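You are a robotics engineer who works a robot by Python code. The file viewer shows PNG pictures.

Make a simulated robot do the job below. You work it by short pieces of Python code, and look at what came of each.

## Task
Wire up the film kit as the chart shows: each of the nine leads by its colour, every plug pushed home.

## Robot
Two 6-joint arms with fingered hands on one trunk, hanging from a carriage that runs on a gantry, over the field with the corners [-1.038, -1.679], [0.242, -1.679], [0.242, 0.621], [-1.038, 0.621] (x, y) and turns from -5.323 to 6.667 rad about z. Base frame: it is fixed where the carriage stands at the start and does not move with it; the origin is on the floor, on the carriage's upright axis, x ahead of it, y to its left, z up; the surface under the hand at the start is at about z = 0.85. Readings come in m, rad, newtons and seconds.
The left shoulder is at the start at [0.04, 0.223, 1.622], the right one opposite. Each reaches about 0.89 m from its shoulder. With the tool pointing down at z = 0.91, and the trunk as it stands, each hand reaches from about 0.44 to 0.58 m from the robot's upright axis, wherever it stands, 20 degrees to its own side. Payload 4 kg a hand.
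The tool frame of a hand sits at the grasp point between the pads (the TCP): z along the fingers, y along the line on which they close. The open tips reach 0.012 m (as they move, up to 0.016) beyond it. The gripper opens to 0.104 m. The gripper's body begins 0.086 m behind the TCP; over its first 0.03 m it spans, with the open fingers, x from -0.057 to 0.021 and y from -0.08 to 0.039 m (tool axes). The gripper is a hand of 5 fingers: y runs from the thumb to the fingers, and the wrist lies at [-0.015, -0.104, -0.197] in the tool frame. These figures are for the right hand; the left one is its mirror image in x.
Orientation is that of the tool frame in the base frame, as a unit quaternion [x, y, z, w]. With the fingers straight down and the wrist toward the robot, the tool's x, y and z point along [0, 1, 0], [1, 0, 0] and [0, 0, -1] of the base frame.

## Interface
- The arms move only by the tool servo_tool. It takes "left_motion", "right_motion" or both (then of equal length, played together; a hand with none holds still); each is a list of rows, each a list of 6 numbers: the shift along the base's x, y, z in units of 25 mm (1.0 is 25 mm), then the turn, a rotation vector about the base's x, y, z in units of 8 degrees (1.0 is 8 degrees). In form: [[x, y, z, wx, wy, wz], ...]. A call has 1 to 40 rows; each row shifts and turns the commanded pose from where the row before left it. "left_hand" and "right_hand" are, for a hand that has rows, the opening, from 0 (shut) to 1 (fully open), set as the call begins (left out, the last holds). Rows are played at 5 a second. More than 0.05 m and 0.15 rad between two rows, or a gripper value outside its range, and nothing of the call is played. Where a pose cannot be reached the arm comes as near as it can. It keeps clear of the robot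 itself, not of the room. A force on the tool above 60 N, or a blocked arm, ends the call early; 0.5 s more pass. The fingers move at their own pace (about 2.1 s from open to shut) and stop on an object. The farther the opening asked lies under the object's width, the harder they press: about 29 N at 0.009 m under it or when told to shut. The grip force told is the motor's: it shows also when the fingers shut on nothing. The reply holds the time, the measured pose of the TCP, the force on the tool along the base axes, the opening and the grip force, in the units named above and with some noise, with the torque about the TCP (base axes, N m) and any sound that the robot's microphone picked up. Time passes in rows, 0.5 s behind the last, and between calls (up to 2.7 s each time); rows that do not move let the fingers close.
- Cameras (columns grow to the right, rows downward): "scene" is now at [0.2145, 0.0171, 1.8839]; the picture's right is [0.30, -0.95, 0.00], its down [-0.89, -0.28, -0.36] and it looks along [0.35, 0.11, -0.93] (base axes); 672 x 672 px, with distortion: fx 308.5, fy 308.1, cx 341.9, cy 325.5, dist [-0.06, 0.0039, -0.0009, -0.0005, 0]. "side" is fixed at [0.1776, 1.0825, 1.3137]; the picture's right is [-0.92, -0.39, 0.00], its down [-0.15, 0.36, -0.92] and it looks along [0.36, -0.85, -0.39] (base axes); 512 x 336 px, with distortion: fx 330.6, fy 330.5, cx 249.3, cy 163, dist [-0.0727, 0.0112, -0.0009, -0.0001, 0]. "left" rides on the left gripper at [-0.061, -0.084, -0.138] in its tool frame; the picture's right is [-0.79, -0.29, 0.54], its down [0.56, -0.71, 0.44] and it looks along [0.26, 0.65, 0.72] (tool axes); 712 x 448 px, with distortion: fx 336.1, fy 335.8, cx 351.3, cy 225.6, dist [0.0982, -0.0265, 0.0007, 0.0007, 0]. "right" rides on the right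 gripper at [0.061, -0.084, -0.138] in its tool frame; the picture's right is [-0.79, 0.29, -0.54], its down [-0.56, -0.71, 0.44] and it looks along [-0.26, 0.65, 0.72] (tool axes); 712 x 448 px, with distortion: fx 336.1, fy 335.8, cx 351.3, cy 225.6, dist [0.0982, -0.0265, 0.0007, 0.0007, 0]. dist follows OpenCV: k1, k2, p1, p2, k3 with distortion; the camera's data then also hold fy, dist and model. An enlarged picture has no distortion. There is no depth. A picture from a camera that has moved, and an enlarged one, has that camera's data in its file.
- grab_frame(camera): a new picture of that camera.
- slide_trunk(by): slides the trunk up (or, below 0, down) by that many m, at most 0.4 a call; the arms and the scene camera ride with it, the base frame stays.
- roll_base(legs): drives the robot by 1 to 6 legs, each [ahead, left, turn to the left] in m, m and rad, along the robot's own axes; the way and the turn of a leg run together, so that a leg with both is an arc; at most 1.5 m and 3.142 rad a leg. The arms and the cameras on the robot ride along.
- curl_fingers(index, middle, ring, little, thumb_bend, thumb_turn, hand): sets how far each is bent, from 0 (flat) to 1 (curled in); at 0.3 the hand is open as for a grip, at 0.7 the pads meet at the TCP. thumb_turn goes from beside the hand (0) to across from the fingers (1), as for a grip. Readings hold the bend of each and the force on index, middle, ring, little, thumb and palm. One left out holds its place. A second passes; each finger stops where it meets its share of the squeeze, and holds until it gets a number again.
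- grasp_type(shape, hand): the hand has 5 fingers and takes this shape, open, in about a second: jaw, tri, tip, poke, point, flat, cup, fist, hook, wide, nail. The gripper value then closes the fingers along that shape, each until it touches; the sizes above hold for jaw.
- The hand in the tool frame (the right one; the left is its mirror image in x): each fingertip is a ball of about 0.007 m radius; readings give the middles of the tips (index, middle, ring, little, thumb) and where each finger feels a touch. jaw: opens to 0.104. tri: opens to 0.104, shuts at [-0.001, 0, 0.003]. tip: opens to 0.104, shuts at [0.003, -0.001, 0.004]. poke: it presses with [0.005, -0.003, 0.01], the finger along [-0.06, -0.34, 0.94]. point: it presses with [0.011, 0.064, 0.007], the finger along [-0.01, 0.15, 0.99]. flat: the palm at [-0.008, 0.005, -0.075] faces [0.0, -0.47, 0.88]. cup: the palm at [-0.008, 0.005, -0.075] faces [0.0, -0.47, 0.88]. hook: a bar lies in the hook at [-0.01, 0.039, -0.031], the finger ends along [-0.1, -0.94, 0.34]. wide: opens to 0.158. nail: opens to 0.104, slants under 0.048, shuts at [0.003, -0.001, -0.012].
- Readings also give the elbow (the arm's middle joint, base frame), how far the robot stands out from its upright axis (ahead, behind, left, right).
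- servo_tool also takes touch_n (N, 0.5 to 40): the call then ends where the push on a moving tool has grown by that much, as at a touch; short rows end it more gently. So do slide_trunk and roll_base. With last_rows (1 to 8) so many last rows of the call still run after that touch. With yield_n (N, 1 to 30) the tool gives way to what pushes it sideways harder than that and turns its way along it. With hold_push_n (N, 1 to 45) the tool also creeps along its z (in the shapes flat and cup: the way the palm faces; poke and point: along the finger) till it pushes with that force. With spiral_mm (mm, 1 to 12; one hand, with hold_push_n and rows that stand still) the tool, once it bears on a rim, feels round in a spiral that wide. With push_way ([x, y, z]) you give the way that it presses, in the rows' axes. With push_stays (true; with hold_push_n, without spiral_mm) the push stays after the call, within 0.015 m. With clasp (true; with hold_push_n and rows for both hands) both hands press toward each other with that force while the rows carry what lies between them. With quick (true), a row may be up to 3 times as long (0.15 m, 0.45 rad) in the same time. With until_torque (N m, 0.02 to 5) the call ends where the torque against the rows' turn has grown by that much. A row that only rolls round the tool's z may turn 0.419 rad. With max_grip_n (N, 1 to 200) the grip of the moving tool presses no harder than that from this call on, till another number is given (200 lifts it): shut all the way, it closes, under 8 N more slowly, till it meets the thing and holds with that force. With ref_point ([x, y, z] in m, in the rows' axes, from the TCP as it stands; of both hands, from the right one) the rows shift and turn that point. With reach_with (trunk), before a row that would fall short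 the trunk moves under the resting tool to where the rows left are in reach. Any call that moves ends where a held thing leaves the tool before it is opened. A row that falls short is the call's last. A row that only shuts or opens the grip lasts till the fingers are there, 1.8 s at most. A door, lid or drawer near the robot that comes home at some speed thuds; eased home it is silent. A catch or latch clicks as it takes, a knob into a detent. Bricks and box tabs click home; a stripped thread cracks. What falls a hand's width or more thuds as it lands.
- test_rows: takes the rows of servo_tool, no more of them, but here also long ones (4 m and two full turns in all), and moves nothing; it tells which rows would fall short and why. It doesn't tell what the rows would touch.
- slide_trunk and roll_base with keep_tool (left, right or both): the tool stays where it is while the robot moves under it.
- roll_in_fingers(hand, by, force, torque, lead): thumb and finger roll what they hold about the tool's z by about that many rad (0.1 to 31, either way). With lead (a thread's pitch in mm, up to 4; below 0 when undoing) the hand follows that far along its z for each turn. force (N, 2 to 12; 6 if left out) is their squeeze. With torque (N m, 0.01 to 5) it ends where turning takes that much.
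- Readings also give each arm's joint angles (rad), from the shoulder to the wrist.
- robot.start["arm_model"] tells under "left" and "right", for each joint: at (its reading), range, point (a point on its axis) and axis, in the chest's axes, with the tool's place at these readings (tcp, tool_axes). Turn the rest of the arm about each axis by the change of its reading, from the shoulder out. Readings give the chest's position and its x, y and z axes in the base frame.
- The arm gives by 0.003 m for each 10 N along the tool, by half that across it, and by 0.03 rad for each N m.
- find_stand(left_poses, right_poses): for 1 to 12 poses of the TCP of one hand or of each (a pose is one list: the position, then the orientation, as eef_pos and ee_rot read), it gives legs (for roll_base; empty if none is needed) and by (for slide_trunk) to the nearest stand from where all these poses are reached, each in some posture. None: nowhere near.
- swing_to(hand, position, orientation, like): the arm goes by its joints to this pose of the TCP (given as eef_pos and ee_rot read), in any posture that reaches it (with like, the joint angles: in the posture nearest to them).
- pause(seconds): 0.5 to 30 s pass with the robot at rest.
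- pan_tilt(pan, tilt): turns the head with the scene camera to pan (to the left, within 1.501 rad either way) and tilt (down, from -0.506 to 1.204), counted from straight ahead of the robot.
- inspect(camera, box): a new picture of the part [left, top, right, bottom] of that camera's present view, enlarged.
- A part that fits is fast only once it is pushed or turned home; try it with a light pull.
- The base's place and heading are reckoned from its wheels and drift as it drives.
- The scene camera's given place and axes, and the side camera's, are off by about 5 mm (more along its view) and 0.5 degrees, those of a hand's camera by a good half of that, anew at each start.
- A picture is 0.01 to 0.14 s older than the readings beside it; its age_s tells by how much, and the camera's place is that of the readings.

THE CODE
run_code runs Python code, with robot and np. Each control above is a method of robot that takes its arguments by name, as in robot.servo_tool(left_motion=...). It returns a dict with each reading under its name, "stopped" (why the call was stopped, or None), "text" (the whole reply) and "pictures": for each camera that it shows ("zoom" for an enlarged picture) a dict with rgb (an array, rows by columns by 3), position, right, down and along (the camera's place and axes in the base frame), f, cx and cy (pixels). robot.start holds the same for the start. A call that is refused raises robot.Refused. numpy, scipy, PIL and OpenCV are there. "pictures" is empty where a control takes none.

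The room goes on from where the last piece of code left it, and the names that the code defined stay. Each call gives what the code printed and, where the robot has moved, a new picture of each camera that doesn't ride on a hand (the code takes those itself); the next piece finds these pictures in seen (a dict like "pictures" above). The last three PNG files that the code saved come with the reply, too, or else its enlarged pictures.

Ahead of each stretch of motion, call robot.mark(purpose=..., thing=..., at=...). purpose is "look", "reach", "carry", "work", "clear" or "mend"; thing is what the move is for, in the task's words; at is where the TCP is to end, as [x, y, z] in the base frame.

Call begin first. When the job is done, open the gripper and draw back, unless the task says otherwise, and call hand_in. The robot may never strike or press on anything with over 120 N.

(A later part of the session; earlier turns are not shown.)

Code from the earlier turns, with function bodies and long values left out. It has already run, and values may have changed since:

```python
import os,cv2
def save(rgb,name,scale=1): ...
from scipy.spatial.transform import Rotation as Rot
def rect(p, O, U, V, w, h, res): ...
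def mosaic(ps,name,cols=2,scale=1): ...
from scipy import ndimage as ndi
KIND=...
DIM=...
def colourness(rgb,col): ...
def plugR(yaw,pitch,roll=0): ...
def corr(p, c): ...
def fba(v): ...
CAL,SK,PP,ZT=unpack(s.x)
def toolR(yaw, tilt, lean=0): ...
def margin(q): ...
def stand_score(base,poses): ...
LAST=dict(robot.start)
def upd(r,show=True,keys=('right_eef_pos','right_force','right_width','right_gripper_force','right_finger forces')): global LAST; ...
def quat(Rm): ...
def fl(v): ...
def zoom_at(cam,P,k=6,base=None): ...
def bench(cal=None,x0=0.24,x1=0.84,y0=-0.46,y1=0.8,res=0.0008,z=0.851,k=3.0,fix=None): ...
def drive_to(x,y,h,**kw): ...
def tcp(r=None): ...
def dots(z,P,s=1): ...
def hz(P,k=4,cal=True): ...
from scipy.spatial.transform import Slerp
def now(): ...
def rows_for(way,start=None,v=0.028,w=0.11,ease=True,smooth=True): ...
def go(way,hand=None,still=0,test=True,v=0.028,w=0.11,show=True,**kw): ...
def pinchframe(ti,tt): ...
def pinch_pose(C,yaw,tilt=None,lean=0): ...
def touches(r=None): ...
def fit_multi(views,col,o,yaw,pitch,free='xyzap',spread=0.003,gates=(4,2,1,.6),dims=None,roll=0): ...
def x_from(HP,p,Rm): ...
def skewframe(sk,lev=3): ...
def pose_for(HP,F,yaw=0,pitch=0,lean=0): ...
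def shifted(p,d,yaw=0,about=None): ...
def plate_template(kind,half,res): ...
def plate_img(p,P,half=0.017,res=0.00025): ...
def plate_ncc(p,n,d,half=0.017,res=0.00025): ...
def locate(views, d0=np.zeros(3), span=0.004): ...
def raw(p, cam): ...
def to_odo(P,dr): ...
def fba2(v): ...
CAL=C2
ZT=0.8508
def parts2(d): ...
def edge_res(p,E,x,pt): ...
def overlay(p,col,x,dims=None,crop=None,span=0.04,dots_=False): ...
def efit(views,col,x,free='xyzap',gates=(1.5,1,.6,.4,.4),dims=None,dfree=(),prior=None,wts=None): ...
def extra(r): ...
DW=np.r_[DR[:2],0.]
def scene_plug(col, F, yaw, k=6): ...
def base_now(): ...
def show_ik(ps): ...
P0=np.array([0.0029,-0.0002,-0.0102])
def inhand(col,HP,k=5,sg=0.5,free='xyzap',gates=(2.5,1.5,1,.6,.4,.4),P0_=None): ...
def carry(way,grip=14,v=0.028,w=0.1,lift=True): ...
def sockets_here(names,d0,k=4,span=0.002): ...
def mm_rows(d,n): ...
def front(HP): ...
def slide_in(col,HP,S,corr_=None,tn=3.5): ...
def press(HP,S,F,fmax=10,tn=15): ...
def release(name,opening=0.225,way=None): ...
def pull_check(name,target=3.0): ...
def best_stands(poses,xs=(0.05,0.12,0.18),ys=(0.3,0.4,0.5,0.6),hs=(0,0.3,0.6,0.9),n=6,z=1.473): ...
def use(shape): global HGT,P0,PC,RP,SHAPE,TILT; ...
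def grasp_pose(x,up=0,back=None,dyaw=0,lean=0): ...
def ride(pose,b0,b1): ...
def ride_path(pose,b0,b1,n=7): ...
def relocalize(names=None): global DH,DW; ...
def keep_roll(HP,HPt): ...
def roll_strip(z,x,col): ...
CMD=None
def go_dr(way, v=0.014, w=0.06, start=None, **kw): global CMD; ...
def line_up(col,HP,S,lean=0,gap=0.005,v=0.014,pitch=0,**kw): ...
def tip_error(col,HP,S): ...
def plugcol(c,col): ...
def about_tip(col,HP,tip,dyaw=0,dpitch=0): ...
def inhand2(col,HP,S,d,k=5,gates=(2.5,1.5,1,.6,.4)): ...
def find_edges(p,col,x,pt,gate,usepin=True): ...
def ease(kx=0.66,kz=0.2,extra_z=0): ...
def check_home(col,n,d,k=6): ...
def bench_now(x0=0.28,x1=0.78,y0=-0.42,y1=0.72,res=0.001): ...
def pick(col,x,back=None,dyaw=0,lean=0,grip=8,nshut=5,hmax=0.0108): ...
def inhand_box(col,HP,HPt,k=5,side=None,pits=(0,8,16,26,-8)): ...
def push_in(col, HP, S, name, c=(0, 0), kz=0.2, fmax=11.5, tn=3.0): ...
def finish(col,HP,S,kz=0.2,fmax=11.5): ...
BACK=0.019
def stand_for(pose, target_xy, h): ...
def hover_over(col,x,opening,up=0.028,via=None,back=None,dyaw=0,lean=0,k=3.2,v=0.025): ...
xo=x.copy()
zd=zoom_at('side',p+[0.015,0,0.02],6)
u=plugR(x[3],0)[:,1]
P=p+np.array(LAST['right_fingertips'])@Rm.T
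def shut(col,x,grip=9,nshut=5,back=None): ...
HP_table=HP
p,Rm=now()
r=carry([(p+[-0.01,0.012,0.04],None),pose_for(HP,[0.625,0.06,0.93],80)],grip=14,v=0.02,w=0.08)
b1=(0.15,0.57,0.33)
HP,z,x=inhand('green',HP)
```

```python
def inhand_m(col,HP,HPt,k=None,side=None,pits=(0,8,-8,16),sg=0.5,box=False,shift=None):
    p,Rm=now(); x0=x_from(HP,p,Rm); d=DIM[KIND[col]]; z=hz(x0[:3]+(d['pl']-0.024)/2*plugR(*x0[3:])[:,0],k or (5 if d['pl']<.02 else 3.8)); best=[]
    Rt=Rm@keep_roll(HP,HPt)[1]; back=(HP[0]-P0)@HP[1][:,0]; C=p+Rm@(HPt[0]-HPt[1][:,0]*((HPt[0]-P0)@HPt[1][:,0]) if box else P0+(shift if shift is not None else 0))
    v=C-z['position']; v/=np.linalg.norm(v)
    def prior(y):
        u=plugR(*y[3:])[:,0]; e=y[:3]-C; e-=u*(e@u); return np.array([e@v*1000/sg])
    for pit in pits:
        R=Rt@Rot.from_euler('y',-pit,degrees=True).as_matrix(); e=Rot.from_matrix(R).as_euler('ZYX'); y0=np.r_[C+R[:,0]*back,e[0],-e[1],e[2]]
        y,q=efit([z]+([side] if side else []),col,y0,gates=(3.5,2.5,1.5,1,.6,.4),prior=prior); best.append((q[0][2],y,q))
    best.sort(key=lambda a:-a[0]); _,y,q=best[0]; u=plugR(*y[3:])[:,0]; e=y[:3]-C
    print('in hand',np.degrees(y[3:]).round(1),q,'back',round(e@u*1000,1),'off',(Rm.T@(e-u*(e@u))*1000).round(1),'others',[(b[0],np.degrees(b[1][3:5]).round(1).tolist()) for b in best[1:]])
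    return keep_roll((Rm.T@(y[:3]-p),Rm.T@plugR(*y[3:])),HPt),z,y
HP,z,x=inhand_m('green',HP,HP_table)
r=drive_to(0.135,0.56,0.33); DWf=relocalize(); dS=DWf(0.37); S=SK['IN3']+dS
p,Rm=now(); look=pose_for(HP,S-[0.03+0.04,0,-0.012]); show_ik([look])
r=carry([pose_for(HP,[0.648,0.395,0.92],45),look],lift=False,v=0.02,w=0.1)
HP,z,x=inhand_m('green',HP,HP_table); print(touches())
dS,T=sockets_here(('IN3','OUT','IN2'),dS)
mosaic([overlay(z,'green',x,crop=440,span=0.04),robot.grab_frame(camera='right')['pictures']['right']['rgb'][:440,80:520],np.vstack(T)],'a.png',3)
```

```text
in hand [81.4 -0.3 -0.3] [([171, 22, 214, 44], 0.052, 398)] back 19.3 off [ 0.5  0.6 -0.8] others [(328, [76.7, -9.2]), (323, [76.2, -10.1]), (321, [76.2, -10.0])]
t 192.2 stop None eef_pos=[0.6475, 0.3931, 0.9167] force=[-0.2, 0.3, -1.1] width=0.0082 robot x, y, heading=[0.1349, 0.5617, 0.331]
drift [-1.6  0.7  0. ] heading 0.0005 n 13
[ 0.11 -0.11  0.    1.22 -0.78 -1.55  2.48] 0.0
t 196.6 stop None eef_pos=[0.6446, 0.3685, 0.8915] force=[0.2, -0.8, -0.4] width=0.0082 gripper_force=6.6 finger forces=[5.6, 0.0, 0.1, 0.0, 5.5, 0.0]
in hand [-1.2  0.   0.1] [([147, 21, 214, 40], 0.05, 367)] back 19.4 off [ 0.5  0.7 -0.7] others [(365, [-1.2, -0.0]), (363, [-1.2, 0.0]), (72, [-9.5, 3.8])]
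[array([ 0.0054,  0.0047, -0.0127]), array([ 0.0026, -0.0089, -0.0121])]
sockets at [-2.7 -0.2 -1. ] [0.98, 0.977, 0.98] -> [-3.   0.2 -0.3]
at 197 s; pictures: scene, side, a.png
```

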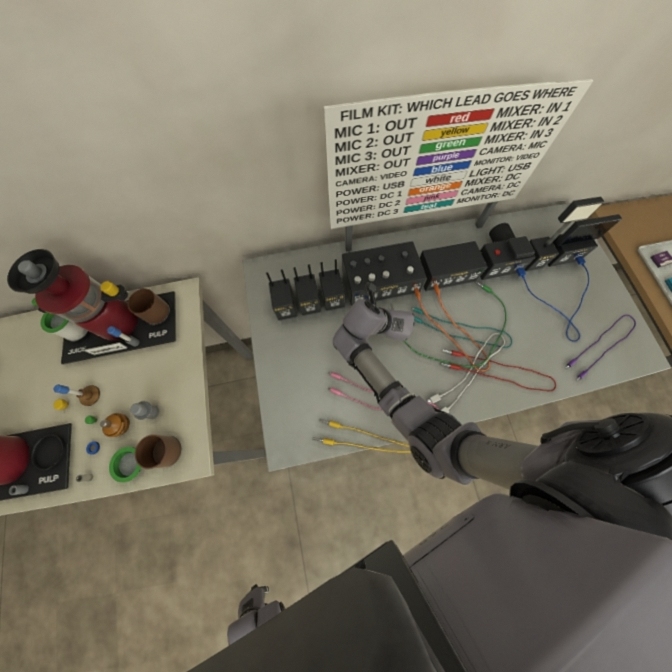

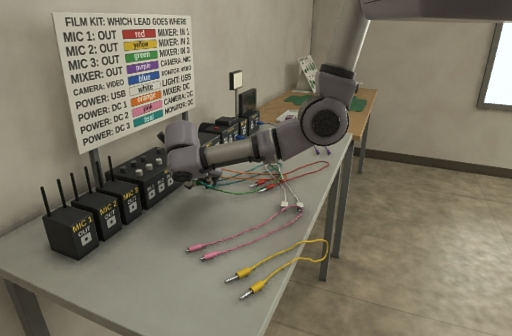

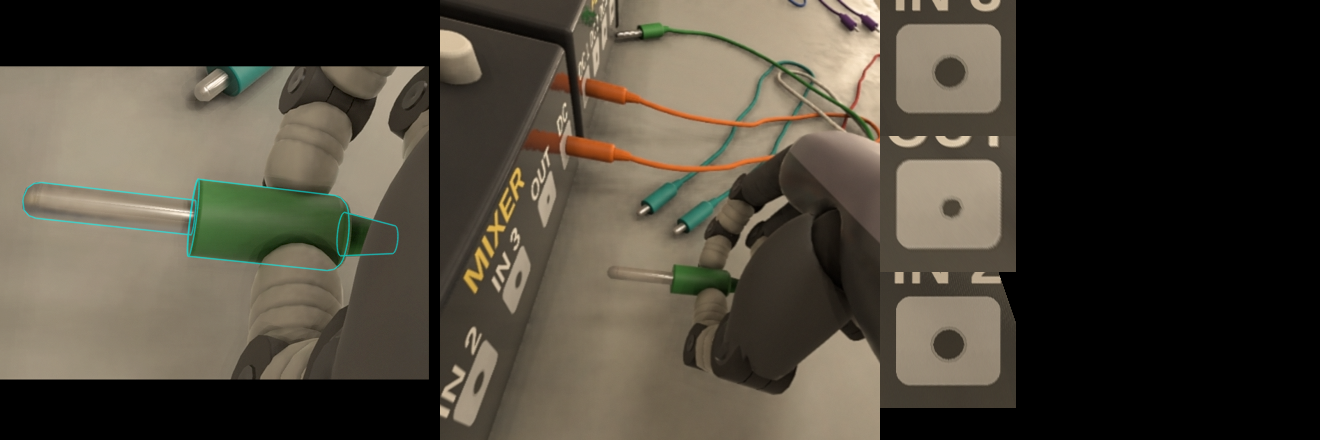

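```python
def fail_view(col,n,S,d):
    p,Rm=now(); x0=x_from(HP,p,Rm); zd=shifted(corr(zoom_at('side',SK[n]-[0.02,0,0],6),CAL['side']),d); z=hz(x0[:3]-[.006,0,0],4)
    mosaic([overlay(z,col,x0,crop=440,span=0.04),overlay(zd,col,x0,crop=440,span=0.045)],'a.png',2)
S=SK['IN3']+dS+[0,0.0003,0]
r=line_up('green',HP,S,gap=0.005)
HP,z,x=inhand_m('green',HP,HP_table,pits=(0,)); e,yw,pt=tip_error('green',HP,S)
ok=push_in('green',HP,S,'MIXER IN 3',c=-e[1:]*1000*0.7,kz=0.28)
if ok:
    ease(kz=0.3); release('green plug in MIXER IN 3',0.235); mosaic(check_home('green','IN3',dS),'a.png',2); bench_now()
else: fail_view('green','IN3',S,dS)
```

```text
in hand [-0.  -0.8  0. ] [([141, 21, 212, 28], 0.036, 316)] back 19.4 off [ 0.5  0.8 -0.6] others []
tip-S [-5.1  0.3 -0.7] yaw,pitch 0.4 -0.7 reading-cmd [ 0.3 -1.1 -1.6]
slid: front-S [-17.2  -0.   -0.3] depth 12.8 force [-2.3, -0.5, -0.7] grip 8.7 True []
at 202 s; pictures: scene, side, a.png
```

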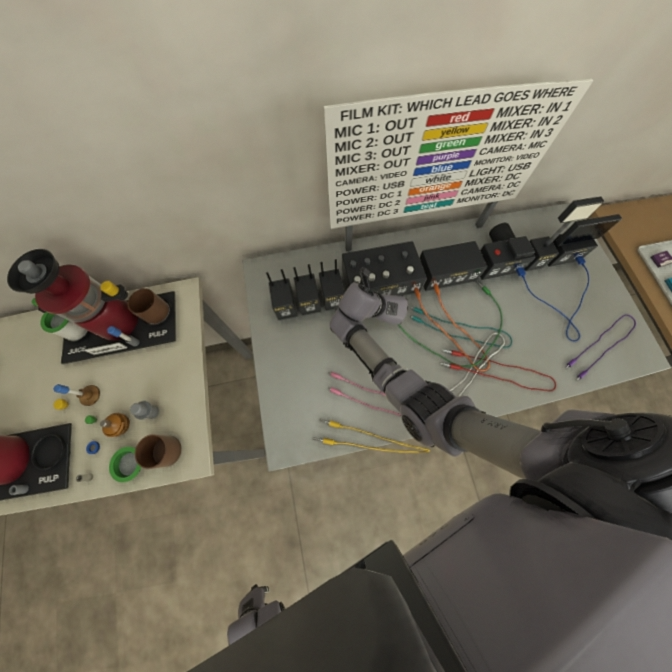

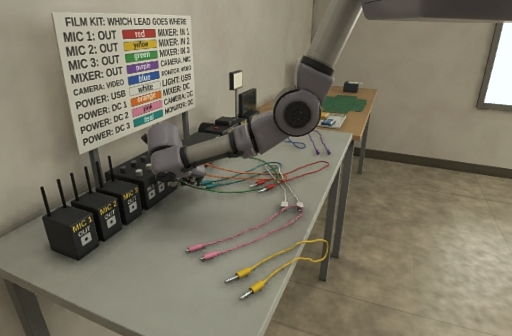

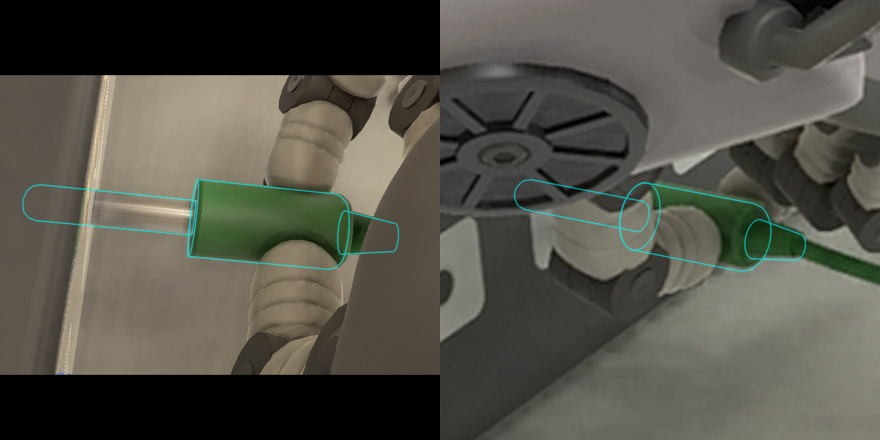

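```python
def finish(col,HP,S,kz=0.2,fmax=12):
    F=front(HP); left=max((S[0]-F[0])*1000,0); df=max(fmax+LAST['right_force'][0],2); dx=left+0.72*df; dz=kz*df
    if left>9: rows=mm_rows([4.5,0,dz*0.45],3)+mm_rows([dx-9.5,0,dz*0.1],int(np.ceil((dx-9.5)/2.0)))+mm_rows([5,0,dz*0.45],4)
    else: rows=mm_rows([dx,0,dz],int(np.ceil(dx/1.3)))
    r=upd(robot.servo_tool(right_motion=rows,touch_n=15),False); F=front(HP)
    print('pressed: front-S',((F-S)*1000).round(1),'force',r['right_force'],'grip',r['right_gripper_force'],bool(r['stopped']),extra(r)); return 'snap' in r['text']
def push_in(col,HP,S,name,c=(0,0),kz=0.2,fmax=12,tn=3.0):
    pl=DIM[KIND[col]]['pl']; robot.mark(purpose='work',thing='push the %s plug home in %s'%(col,name),at=fl(pose_for(HP,S)[0]))
    p,Rm=CMD; F=p+Rm@HP[0]; need=(S[0]-F[0])*1000+2
    rows=mm_rows([2.4,c[0],c[1]],2); n1=int(min(need-2.4,7.7)/1.1); rows+=mm_rows([n1*1.1,0,0],n1); rest=need-2.4-n1*1.1
    if rest>0: st=1.2 if pl<0.02 else 2.0; rows+=mm_rows([rest,0,0],int(np.ceil(rest/st)))
    r=upd(robot.servo_tool(right_motion=rows,touch_n=tn),False); F=front(HP); depth=pl-(S[0]-F[0])
    print('slid: front-S',((F-S)*1000).round(1),'depth',round(depth*1000,1),'force',r['right_force'],'grip',r['right_gripper_force'],bool(r['stopped']),extra(r))
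    if depth<(0.0018 if pl<0.012 else 0.003): return False
    snap='snap' in r['text']
    return finish(col,HP,S,kz,fmax) or snap
ok=finish('green',HP,S,kz=0.28)
if ok:
    ease(kz=0.3); release('green plug in MIXER IN 3',0.235); mosaic(check_home('green','IN3',dS),'a.png',2); bench_now()
else: fail_view('green','IN3',S,dS)
```

```text
pressed: front-S [ 2.5 -1.9 -0.9] force [-10.2, -1.7, -1.3] grip 13.4 False ['heard: snap']
eased [-2.0, 0.3, 0.1] []
t 209.8 stop None eef_pos=[0.6648, 0.3667, 0.9347] force=[0.5, 0.2, 0.4] width=0.0256 gripper_force=0.1 finger forces=[0.0, 0.0, 0.0, 0.1, 0.0, 0.0]
[]
home: front-S [-1.6 -1.2 -3.6] [-1.1 -1.6] [([227, 53, 0, 0], 0.039, 269)]
at 210 s; pictures: scene, side, a.png, top.png
```

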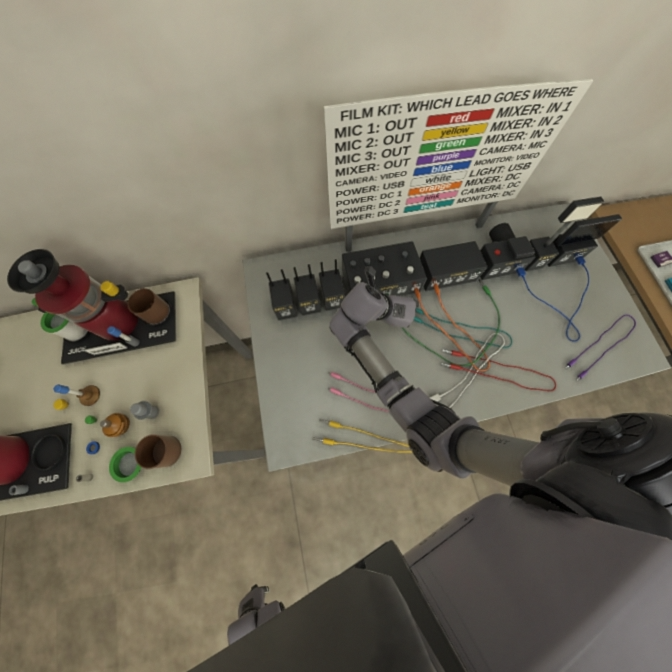

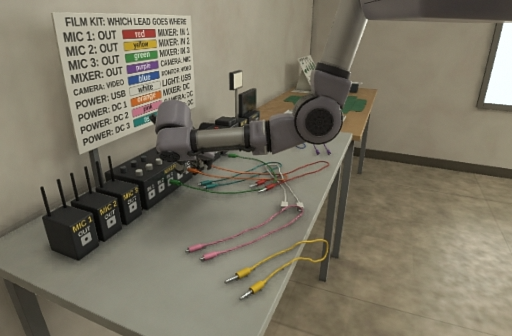

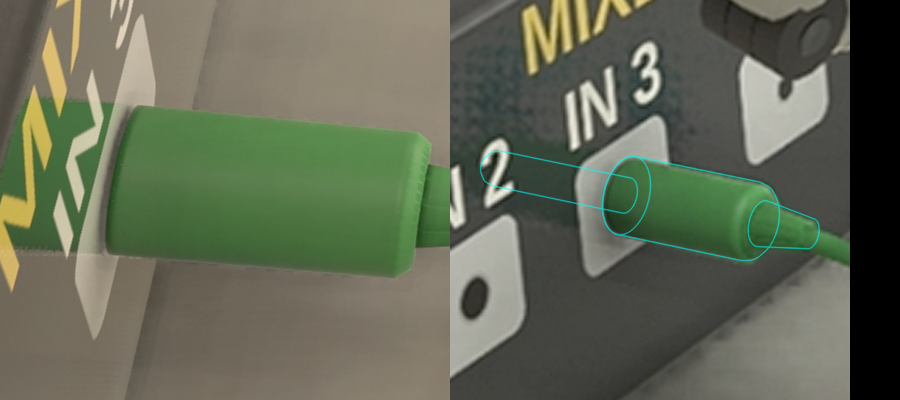

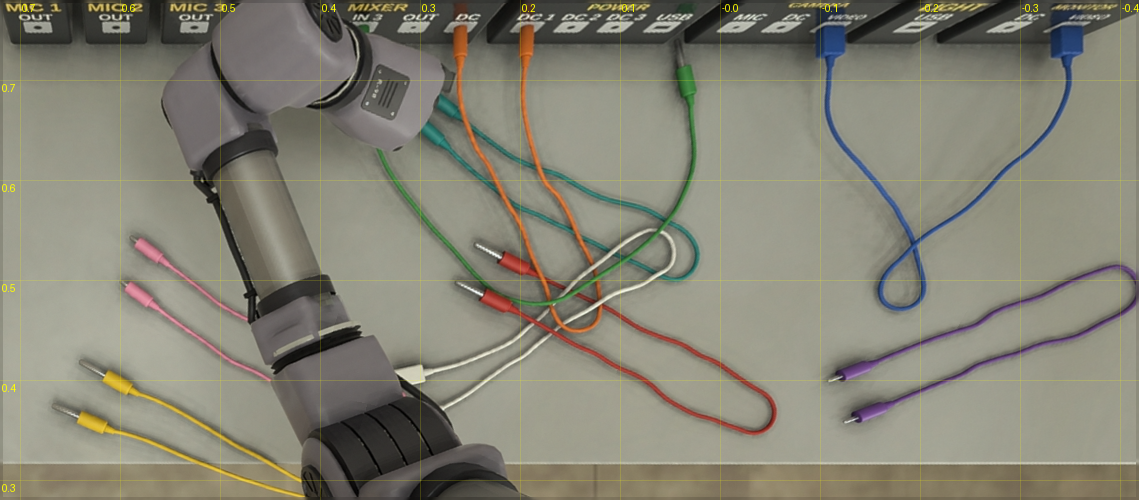

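```python
x,q,z=scene_plug('green',np.array([0.714,0.036])+DW[:2],10); print(x,np.degrees(x[3]),q); xw=x.copy(); xw[:3]-=DWf(x[1])
show_ik([grasp_pose(x),grasp_pose(x,0.05)])
robot.mark(purpose='reach',thing='green lead, second plug',at=fl(grasp_pose(x)[0]))
a,Rg=grasp_pose(x,0.06)
x,T=hover_over('green',x,0.23,via=[(np.array([0.655,0.2,0.94]),None),(a+[-0.012,0.02,0],Rg)],v=0.032); mosaic(T,'a.png',2,0.8)
```

```text
[0.7072 0.0423 0.8578 0.217  0.     0.    ] 12.430647720205005 [([121, 29, 103, 0], 0.047, 221)]
[ 0.04  0.52  0.    0.86 -0.22 -0.85  2.2 ] 0.0
[-0.08  0.61  0.    1.15 -0.1  -1.04  2.17] 0.0
hover fit [-0.6 -1.9  0. ] 12.6 [([134, 16, 205, 43], 0.048, 296)] width 0.0256
at 213 s; pictures: scene, side, a.png
```

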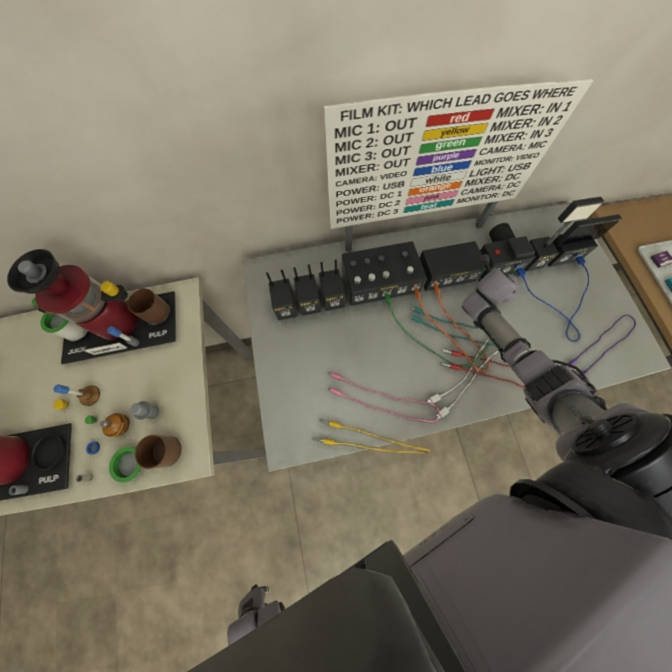

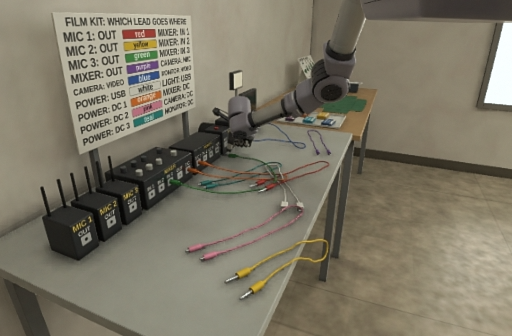

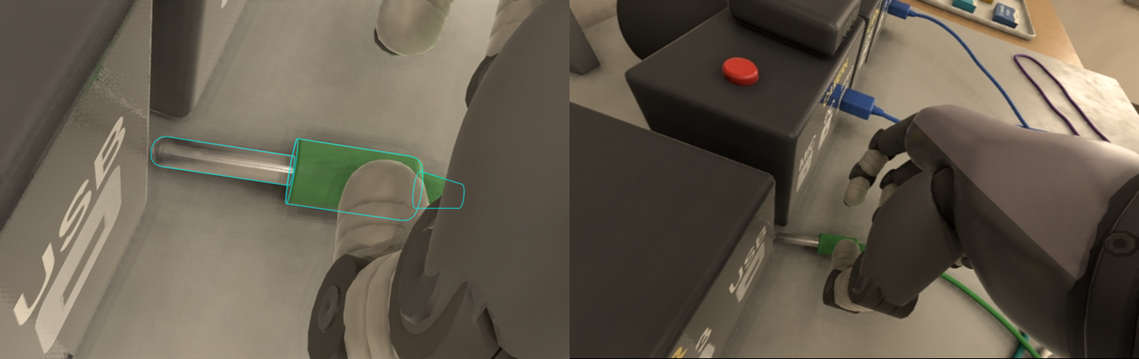

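```python
def pick(col,x,back=None,dyaw=0,lean=0,grip=9,nshut=5,hmax=0.0105):
    a,Rg=grasp_pose(x,0.004,back,dyaw,lean)
    rows=rows_for([(a,Rg)],v=0.007,ease=False)+[[0,0,-0.06,0,0,0]]*7
    r=upd(robot.servo_tool(right_motion=rows,touch_n=2.5),False)
    p,Rm=now(); P=p+np.array(LAST['right_fingertips'])@Rm.T; print('down: tips above bench',((P[[0,4],2]-ZT)*1000).round(1),r['right_finger forces'],bool(r['stopped']))
    if (P[[0,4],2]-ZT).mean()>hmax: print([p+Rm@t for t in touches()]); raise RuntimeError('stopped high')
    return shut(col,x,grip,nshut,back)
def held(): return (not LAST['stopped']) and len(touches())>=2
def at_look(col,n,names,k=4):
    global HP,dS
    HP,z,x=inhand_m(col,HP,HP_table); dS,T=sockets_here(names,dS,k)
    mosaic([overlay(z,col,x,crop=408,span=0.04 if KIND[col]=='jack' else 0.03),robot.grab_frame(camera='right')['pictures']['right']['rgb'][20:428,100:508],np.vstack(T)],'a.png',3,0.9)
HP,zg,y=pick('green',x); HP_table=HP
b0=base_now(); b1=(0.13,0.60,0.58); look=pose_for(HP,SK['MIC3']+DW-[0.03+0.045,0,-0.035]); pre=ride(look,b1,b0); show_ik([pre])
robot.mark(purpose='carry',thing='green lead, second plug, to MIC 3 OUT',at=fl(pose_for(HP,SK['MIC3'])[0]))
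p,Rm=now(); carry([(p+[-0.025,0,0.035],None),pose_for(HP,[0.665,0.12,0.945],10),pose_for(HP,[0.655,0.27,0.945],0),pre],v=0.03); assert held()
drive_to(*b1); DWf=relocalize(); dS=DWf(0.53)
at_look('green','MIC3',('MIC3','IN1','IN2'))
```

```text
down: tips above bench [7.3 8.2] [0.0, 0.0, 0.0, 0.0, 1.9, 0.1] True
t 218.4 stop None eef_pos=[0.6877, 0.035, 0.8449] force=[-1.5, 0.3, 3.2] width=0.0081 gripper_force=8.7 finger forces=[7.6, 0.0, 0.0, 0.1, 9.3, 0.0]
gripped [ 0.0213 -0.0063 -0.0058] [ 0.8937 -0.2896  0.3428] [([156, 21, 213, 46], 0.05, 355)] [array([ 0.0044,  0.0042, -0.0123]), array([ 0.001 , -0.0083, -0.0121])] tips [0.0077 0.0077]
[ 0.09 -0.14  0.    1.32 -0.76 -1.73  2.6 ] 0.0
t 222.3 stop None eef_pos=[0.6115, 0.3681, 0.9114] force=[0.0, 0.1, 0.1] width=0.0073 gripper_force=6.2 finger forces=[6.5, 0.0, 0.0, 0.0, 6.5, 0.0]
t 223.8 stop None eef_pos=[0.6391, 0.5326, 0.9116] force=[-0.4, -0.3, 0.0] width=0.0073 robot x, y, heading=[0.1278, 0.6037, 0.58]
drift [-1.1  1.7  0. ] heading 0.0004 n 12
in hand [-0.9  1.1  0. ] [([143, 26, 214, 41], 0.038, 395)] back 20.8 off [ 0.2  0.3 -0.3] others [(392, [-0.9, 1.1]), (78, [-0.6, 20.3]), (74, [1.4, -10.5])]
sockets at [-3.6 -0.5 -1.1] [0.992, 0.982, 0.969] -> [-3.9 -0.2 -0.4]
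at 224 s; pictures: scene, side, a.png
```

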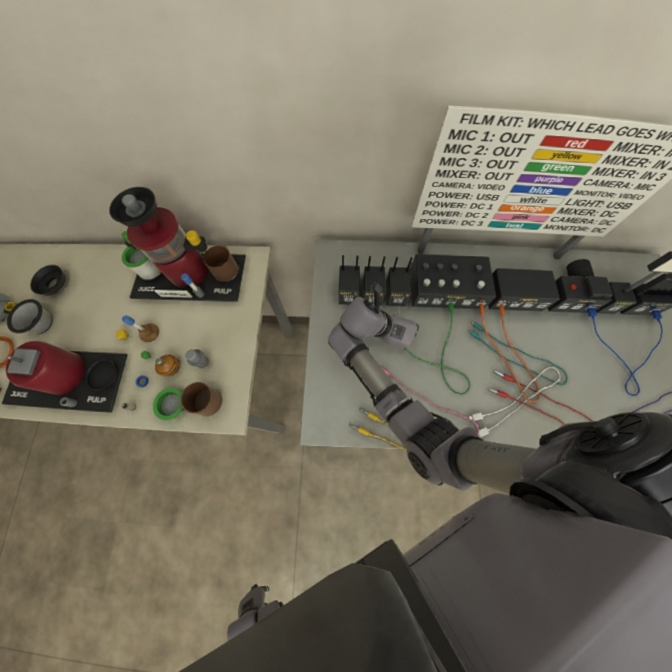

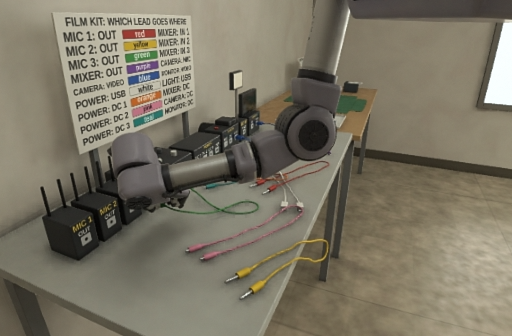

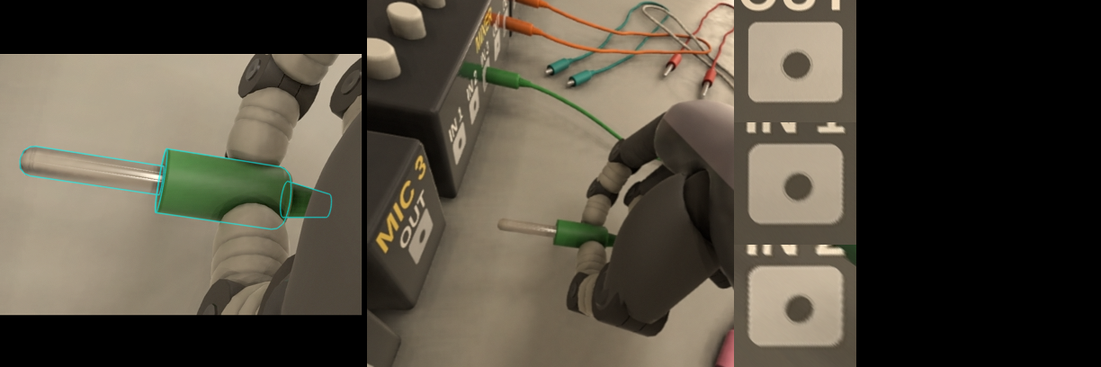

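```python
def insert(col,n,name,lean=0,kz=0.26,opening=0.23,way=None,box=False,bench_=True,bias=(0,0.0003,0)):
    global HP,S
    S=SK[n]+dS+np.array(bias)
    line_up(col,HP,S,lean=lean,gap=0.005)
    HP,z,x=inhand_m(col,HP,HP_table,pits=(0,5),box=box); e,yw,pt=tip_error(col,HP,S)
    if abs(yw)>4 or abs(pt)>4 or np.abs(e[1:]).max()>0.003: fail_view(col,n,S,dS); print('NOT IN LINE'); return False
    ok=push_in(col,HP,S,name,c=-e[1:]*1000*0.7,kz=kz)
    if ok:
        ease(kz=kz+0.02); release('%s plug in %s'%(col,name),opening,way); T=check_home(col,n,dS); mosaic(T,'a.png',2,0.8)
        if bench_: bench_now()
    else: fail_view(col,n,S,dS)
    return ok
insert('green','MIC3','MIC 3 OUT')
```

```text
in hand [-0.1 -1.  -0.2] [([137, 26, 213, 25], 0.068, 361)] back 20.8 off [ 0.2  0.3 -0.2] others [(356, [-0.1, -1.0])]
tip-S [-5.1 -0.2 -0.9] yaw,pitch -0.1 -1.0 reading-cmd [-0.7  0.5  0.5]
slid: front-S [-17.3   0.6   0.1] depth 12.7 force [-0.2, -0.5, -0.9] grip 10.6 True []
pressed: front-S [ 1.7 -0.1  0.4] force [-12.7, -0.3, -3.2] grip 14.0 False []
at 232 s; pictures: scene, side, a.png
```

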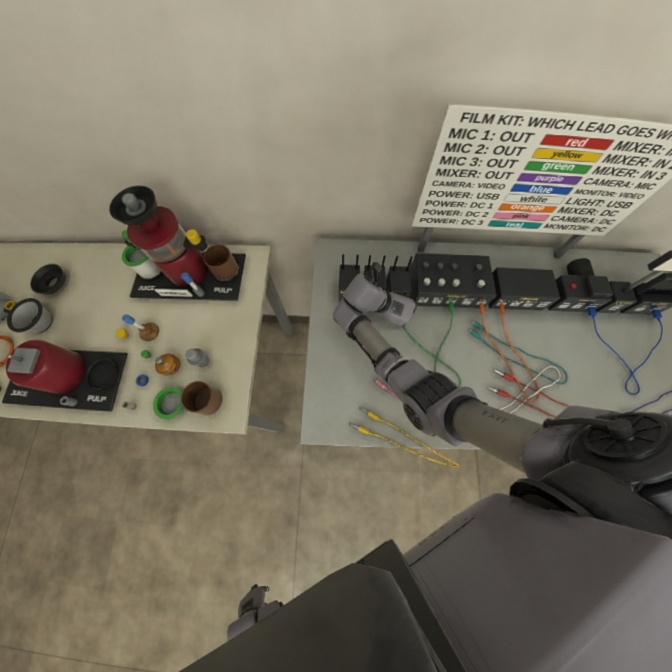

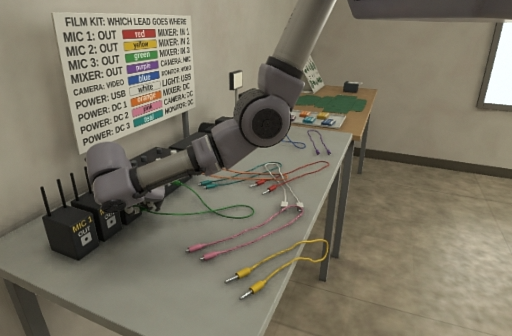

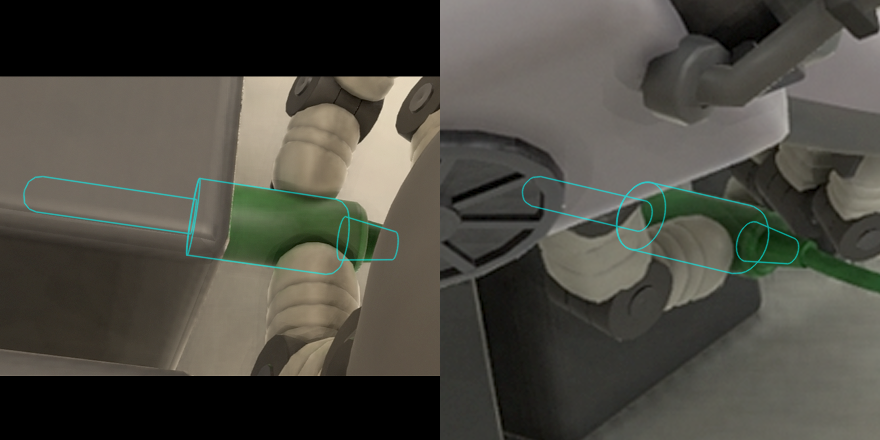

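```python
def more(d=3.5,dz=0.2):
    f=LAST['right_force']; r=upd(robot.servo_tool(right_motion=mm_rows([d,0.15*f[1],dz+0.15*f[2]+0.2*d],3),touch_n=8),False); print('more',r['right_force'],r['right_gripper_force'],extra(r)); return 'snap' in r['text']
ok=more()
if ok:
    ease(kz=0.28); release('green plug in MIC 3 OUT',0.23); mosaic(check_home('green','MIC3',dS),'a.png',2,0.8); bench_now()
else: fail_view('green','MIC3',S,dS)
```

```text
more [-10.7, 0.7, -2.7] 13.8 ['heard: snap']
eased [-3.1, -1.5, -2.2] []
t 237.7 stop None eef_pos=[0.6649, 0.5285, 0.9364] force=[0.5, -0.4, -0.3] width=0.0247 gripper_force=0.1 finger forces=[0.0, 0.0, 0.0, 0.0, 0.0, 0.0]
[]
home: front-S [ 1.1 -1.  -0.9] [-1.1 -2.4] [([227, 53, 0, 0], 0.05, 215)]
at 238 s; pictures: scene, side, a.png, top.png
```

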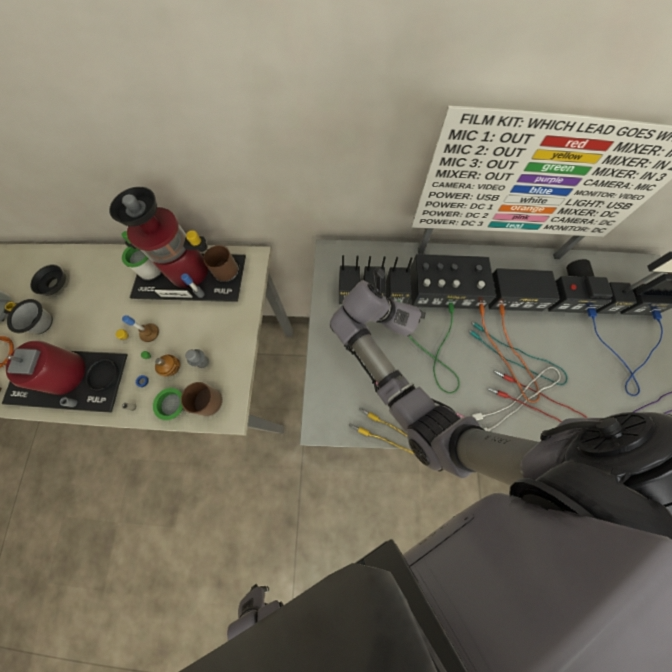

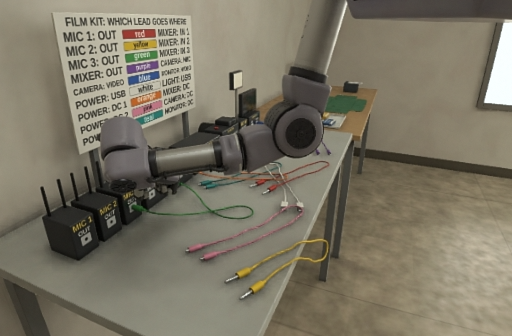

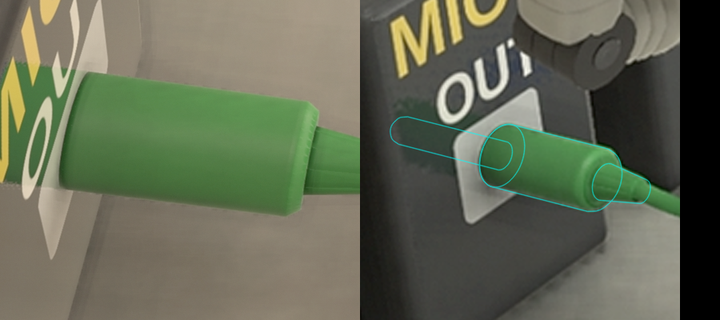

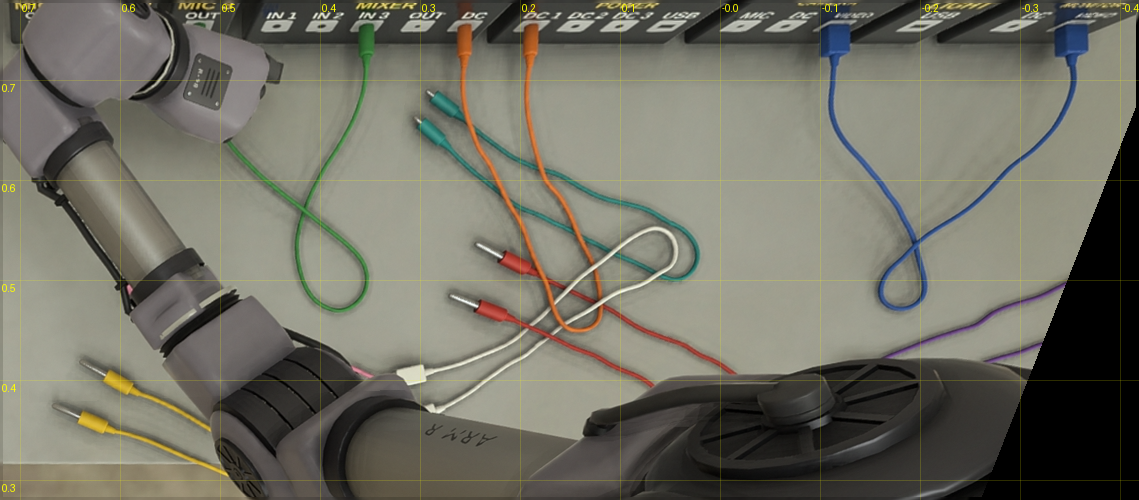

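```python
def cable_at(pic,col,C,z,rad=0.018,res=0.0003):
    n=int(2*rad/res); im=rect(pic,[C[0]+rad,C[1]+rad,z],[0,-1,0],[-1,0,0],n,n,res); m=colourness(im,col)
    lab,k=ndi.label(m); jj,ii=np.nonzero(m); d=np.hypot(ii-n/2,jj-n/2); l=lab[jj[d.argmin()],ii[d.argmin()]]
    jj,ii=np.nonzero(lab==l); P=np.stack([C[0]+rad-jj*res,C[1]+rad-ii*res],1); P=P[np.linalg.norm(P-C[:2],axis=1)<rad]
    c=P.mean(0); u=np.linalg.svd(P-c,full_matrices=False)[2][0]; u*=np.sign(u[1]); c=c+u*((np.array(C[:2])-c)@u)
    return np.r_[c,z],np.degrees(np.arctan2(u[1],u[0]))
zs=shifted(corr(zoom_at('scene',[0.597,0.14,0.853],6),CAL['scene']),-DW); Cw,yw=cable_at(zs,'teal',np.array([0.595,0.135]),ZT+0.002); print(Cw,yw)
b1=stand_for(now(),(0.60,0.11),0.15); print(b1,ride_path(now(),base_now(),b1).round(3).T)
use('tip'); robot.mark(purpose='reach',thing='teal lead, its cable beside the orange lead',at=fl(Cw+[0,0,0.008]))
drive_to(*b1); DWf=relocalize()
upd(robot.grasp_type(shape='tip',hand='right'),False)
C=Cw+DWf(Cw[1]); a,Rg=pinch_pose(np.r_[C[:2],ZT+0.0075+0.025],yw,15)
r=go([(a+[0,0,0.025],Rg),(a,Rg)],hand=0.14,v=0.02,w=0.11)
z=hz(C,3); C,yw=cable_at(z,'teal',C+0.012*plugR(np.radians(yw),0)[:,0],ZT+0.002,0.012); C=C-0.012*plugR(np.radians(yw),0)[:,0]; print(C,yw,LAST['right_fingertips'],LAST['right_width'])
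mosaic([dots(z,C),robot.grab_frame(camera='right')['pictures']['right']],'a.png',2,0.8)
```

```text
[0.5908 0.1373 0.8528] 61.46880751039289
(0.1441674064981432, 0.4035031567110158, 0.15) [[0.665 0.667 0.663 0.655 0.642 0.623 0.6  ]
 [0.528 0.457 0.386 0.316 0.246 0.177 0.11 ]
 [0.128 0.137 0.143 0.147 0.148 0.147 0.144]]
t 239.6 stop None eef_pos=[0.6052, 0.1151, 0.9355] force=[-0.2, -0.5, -0.8] width=0.0247 robot x, y, heading=[0.1476, 0.3999, 0.161]
drift [-2.1 -0.3  0. ] heading 0.0004 n 10
t 245.3 stop None eef_pos=[0.5873, 0.1355, 0.8845] force=[-0.1, 0.5, -0.1] width=0.0132 gripper_force=0.1 finger forces=[0.0, 0.0, 0.0, 0.1, 0.0, 0.1]
[0.5893 0.1366 0.8528] 59.43232239078044 [[0.0063, 0.0136, 0.004], [-0.011, -0.003, -0.0471], [-0.0256, -0.007, -0.0551], [-0.042, -0.0103, -0.0623], [0.0002, -0.0159, 0.0028]] 0.0132
at 245 s; pictures: scene, side, a.png
```

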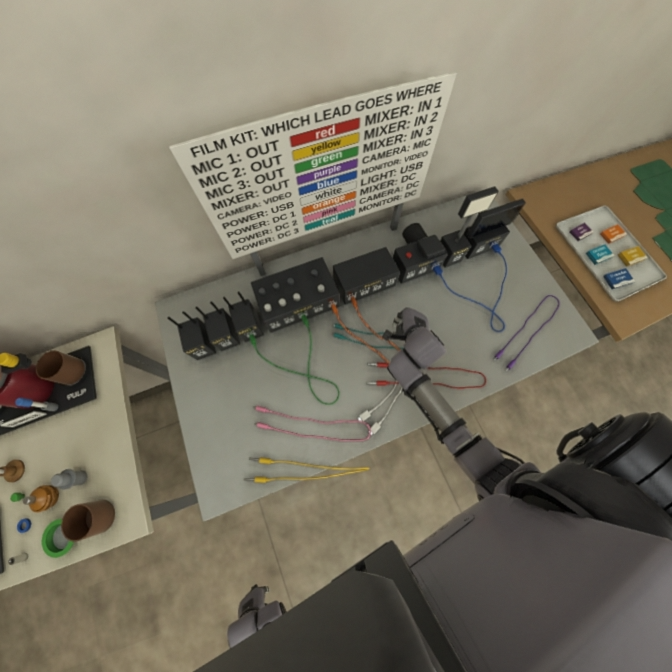

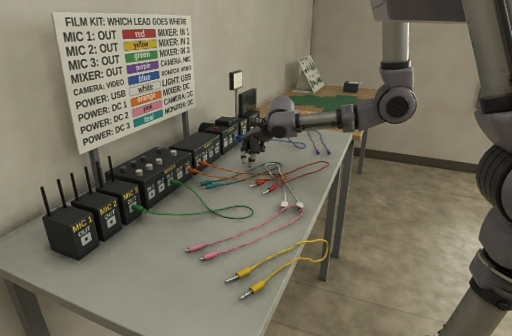

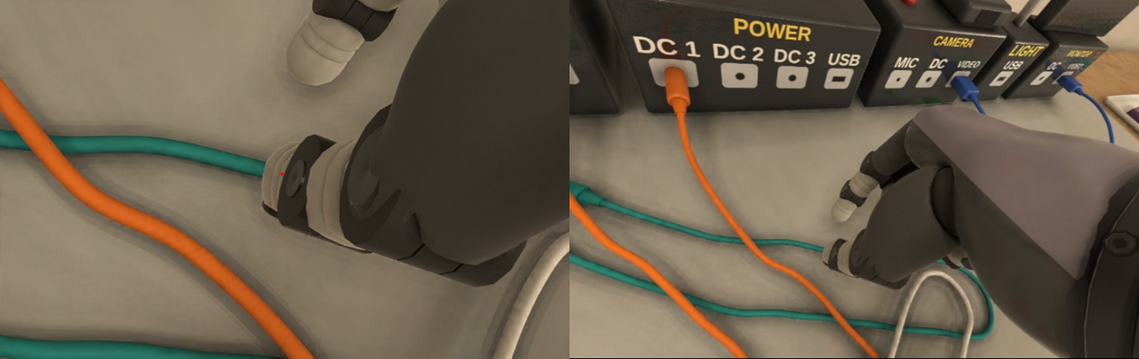

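```python
a,Rg=pinch_pose(np.r_[C[:2],ZT+0.0075+0.004],yw,15)
r=upd(robot.servo_tool(right_motion=rows_for([(a,Rg)],v=0.007,ease=False)+[[0,0,-0.06,0,0,0]]*7,touch_n=2.5))
r=upd(robot.servo_tool(right_motion=[[0,0,0,0,0,0]]*4,right_hand=0.0,max_grip_n=6,hold_push_n=3,push_way=[0,0,-1])); print(touches())
p,Rm=now(); print(p+np.array(LAST['right_fingertips'])[[0,4]]@Rm.T-[0,0,ZT])
Rn=Rot.from_euler('z',25,degrees=True).as_matrix()@Rm; end=p+[0.03,-0.19,0]
robot.mark(purpose='work',thing='draw the teal plug out from under the orange lead',at=fl(end))
rows=rows_for([(p+[0.003,-0.04,0],Slerp([0,1],Rot.from_matrix([Rm,Rn]))(0.5).as_matrix()),(end,Rn)],v=0.016)
r=upd(robot.servo_tool(right_motion=rows,hold_push_n=3,push_way=[0,0,-1])); print(extra(r))
bench_now(x0=0.35,y0=-0.3,y1=0.5)
```

```text
t 247.6 stop stopped in row 7 (right hand): the force on the tool changed by as much as was asked; the commanded pose now lies on the row's line, as far along as the tool got eef_pos=[0.5874, 0.1332, 0.862] force=[0.9, 0.2, 0.4] width=0.0133 gripper_force=0.1 finger forces=[0.0, 0.0, 0.1, 0.0, 0.3, 0.0]
t 249.2 stop None eef_pos=[0.5876, 0.1337, 0.862] force=[-0.2, 0.8, 4.1] width=0.0003 gripper_force=5.7 finger forces=[0.0, 0.0, 0.0, 0.0, 0.1, 0.0]
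[]
[[0.5907 0.1386 0.0088]
 [0.5826 0.1379 0.0076]]
t 252.8 stop None eef_pos=[0.6148, -0.0563, 0.8619] force=[-0.8, 1.4, 3.6] width=0.0003 gripper_force=5.9 finger forces=[0.1, 0.0, 0.1, 0.1, 0.0, 0.0]
[]
at 253 s; pictures: scene, side, top.png
```

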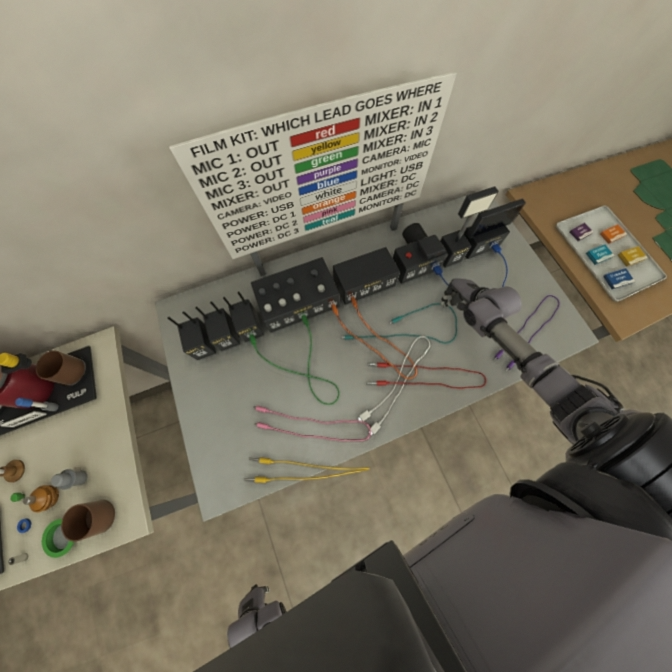

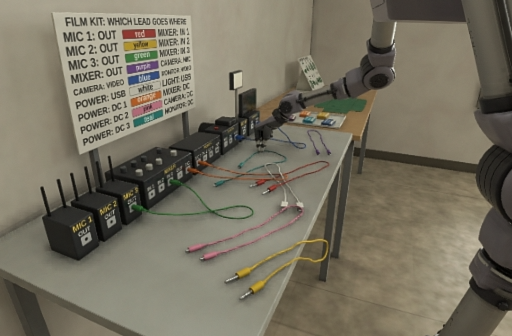

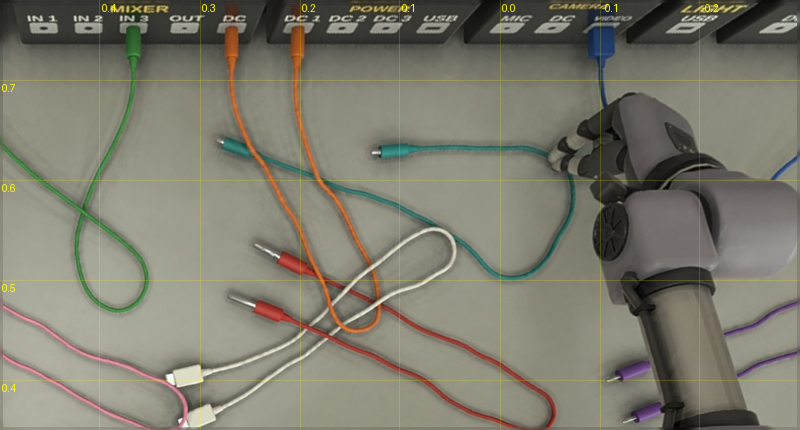

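```python
use('nail'); BACK=0.019
x,q,z=scene_plug('teal',np.array([0.628,0.119])+DW[:2],95); print(x,np.degrees(x[3]),q)
robot.mark(purpose='reach',thing='teal lead, first plug',at=fl(grasp_pose(x)[0]))
p,Rm=now(); a,Rg=grasp_pose(x,0.065)
r=go([(p+[0,0.003,0.025],None),(a+[0,-0.01,0],Rg)],hand=0.3,v=0.025)
upd(robot.grasp_type(shape='nail',hand='right'),False)
def hover_slow(col,x,opening,up=0.028,back=None,dyaw=0,k=3.2,n=8):
    # from just above, narrowing the open hand on the way down
    a,Rg=grasp_pose(x,up,back,dyaw); p,Rm=now(); d=max(np.linalg.norm(a-p),0.01)
    r=go([(a,Rg)],hand=opening,v=d/(n-2),w=0.08,show=False); assert not r['stopped'],r['stopped']
    d=DIM[KIND[col]]; z=hz(x[:3]+(d['pl']-0.028)/2*plugR(x[3],0)[:,0],k); y,q=efit([z],col,x,free='xya',gates=(4,3,2,1,.6,.4))
    print('hover fit',((y[:3]-x[:3])*1000).round(1),round(np.degrees(y[3]),1),q,'width',LAST['right_width'])
    return y,[overlay(z,col,y),robot.grab_frame(camera='right')['pictures']['right']]
x,T=hover_slow('teal',x,0.2); mosaic(T,'a.png',2,0.7)
```

```text
[0.6244 0.1221 0.857  1.6622 0.     0.    ] 95.23715295345129 [([125, 26, 6, 21], 0.139, 67)]
t 255.6 stop None eef_pos=[0.6252, 0.0921, 0.9118] force=[-0.6, 0.5, -0.4] width=0.0328 gripper_force=0.1 finger forces=[0.0, 0.0, 0.0, 0.0, 0.0, 0.1]
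hover fit [ 0.3 -0.5  0. ] 102.9 [([140, 36, 59, 25], 0.033, 242)] width 0.0239
at 259 s; pictures: scene, side, a.png
```

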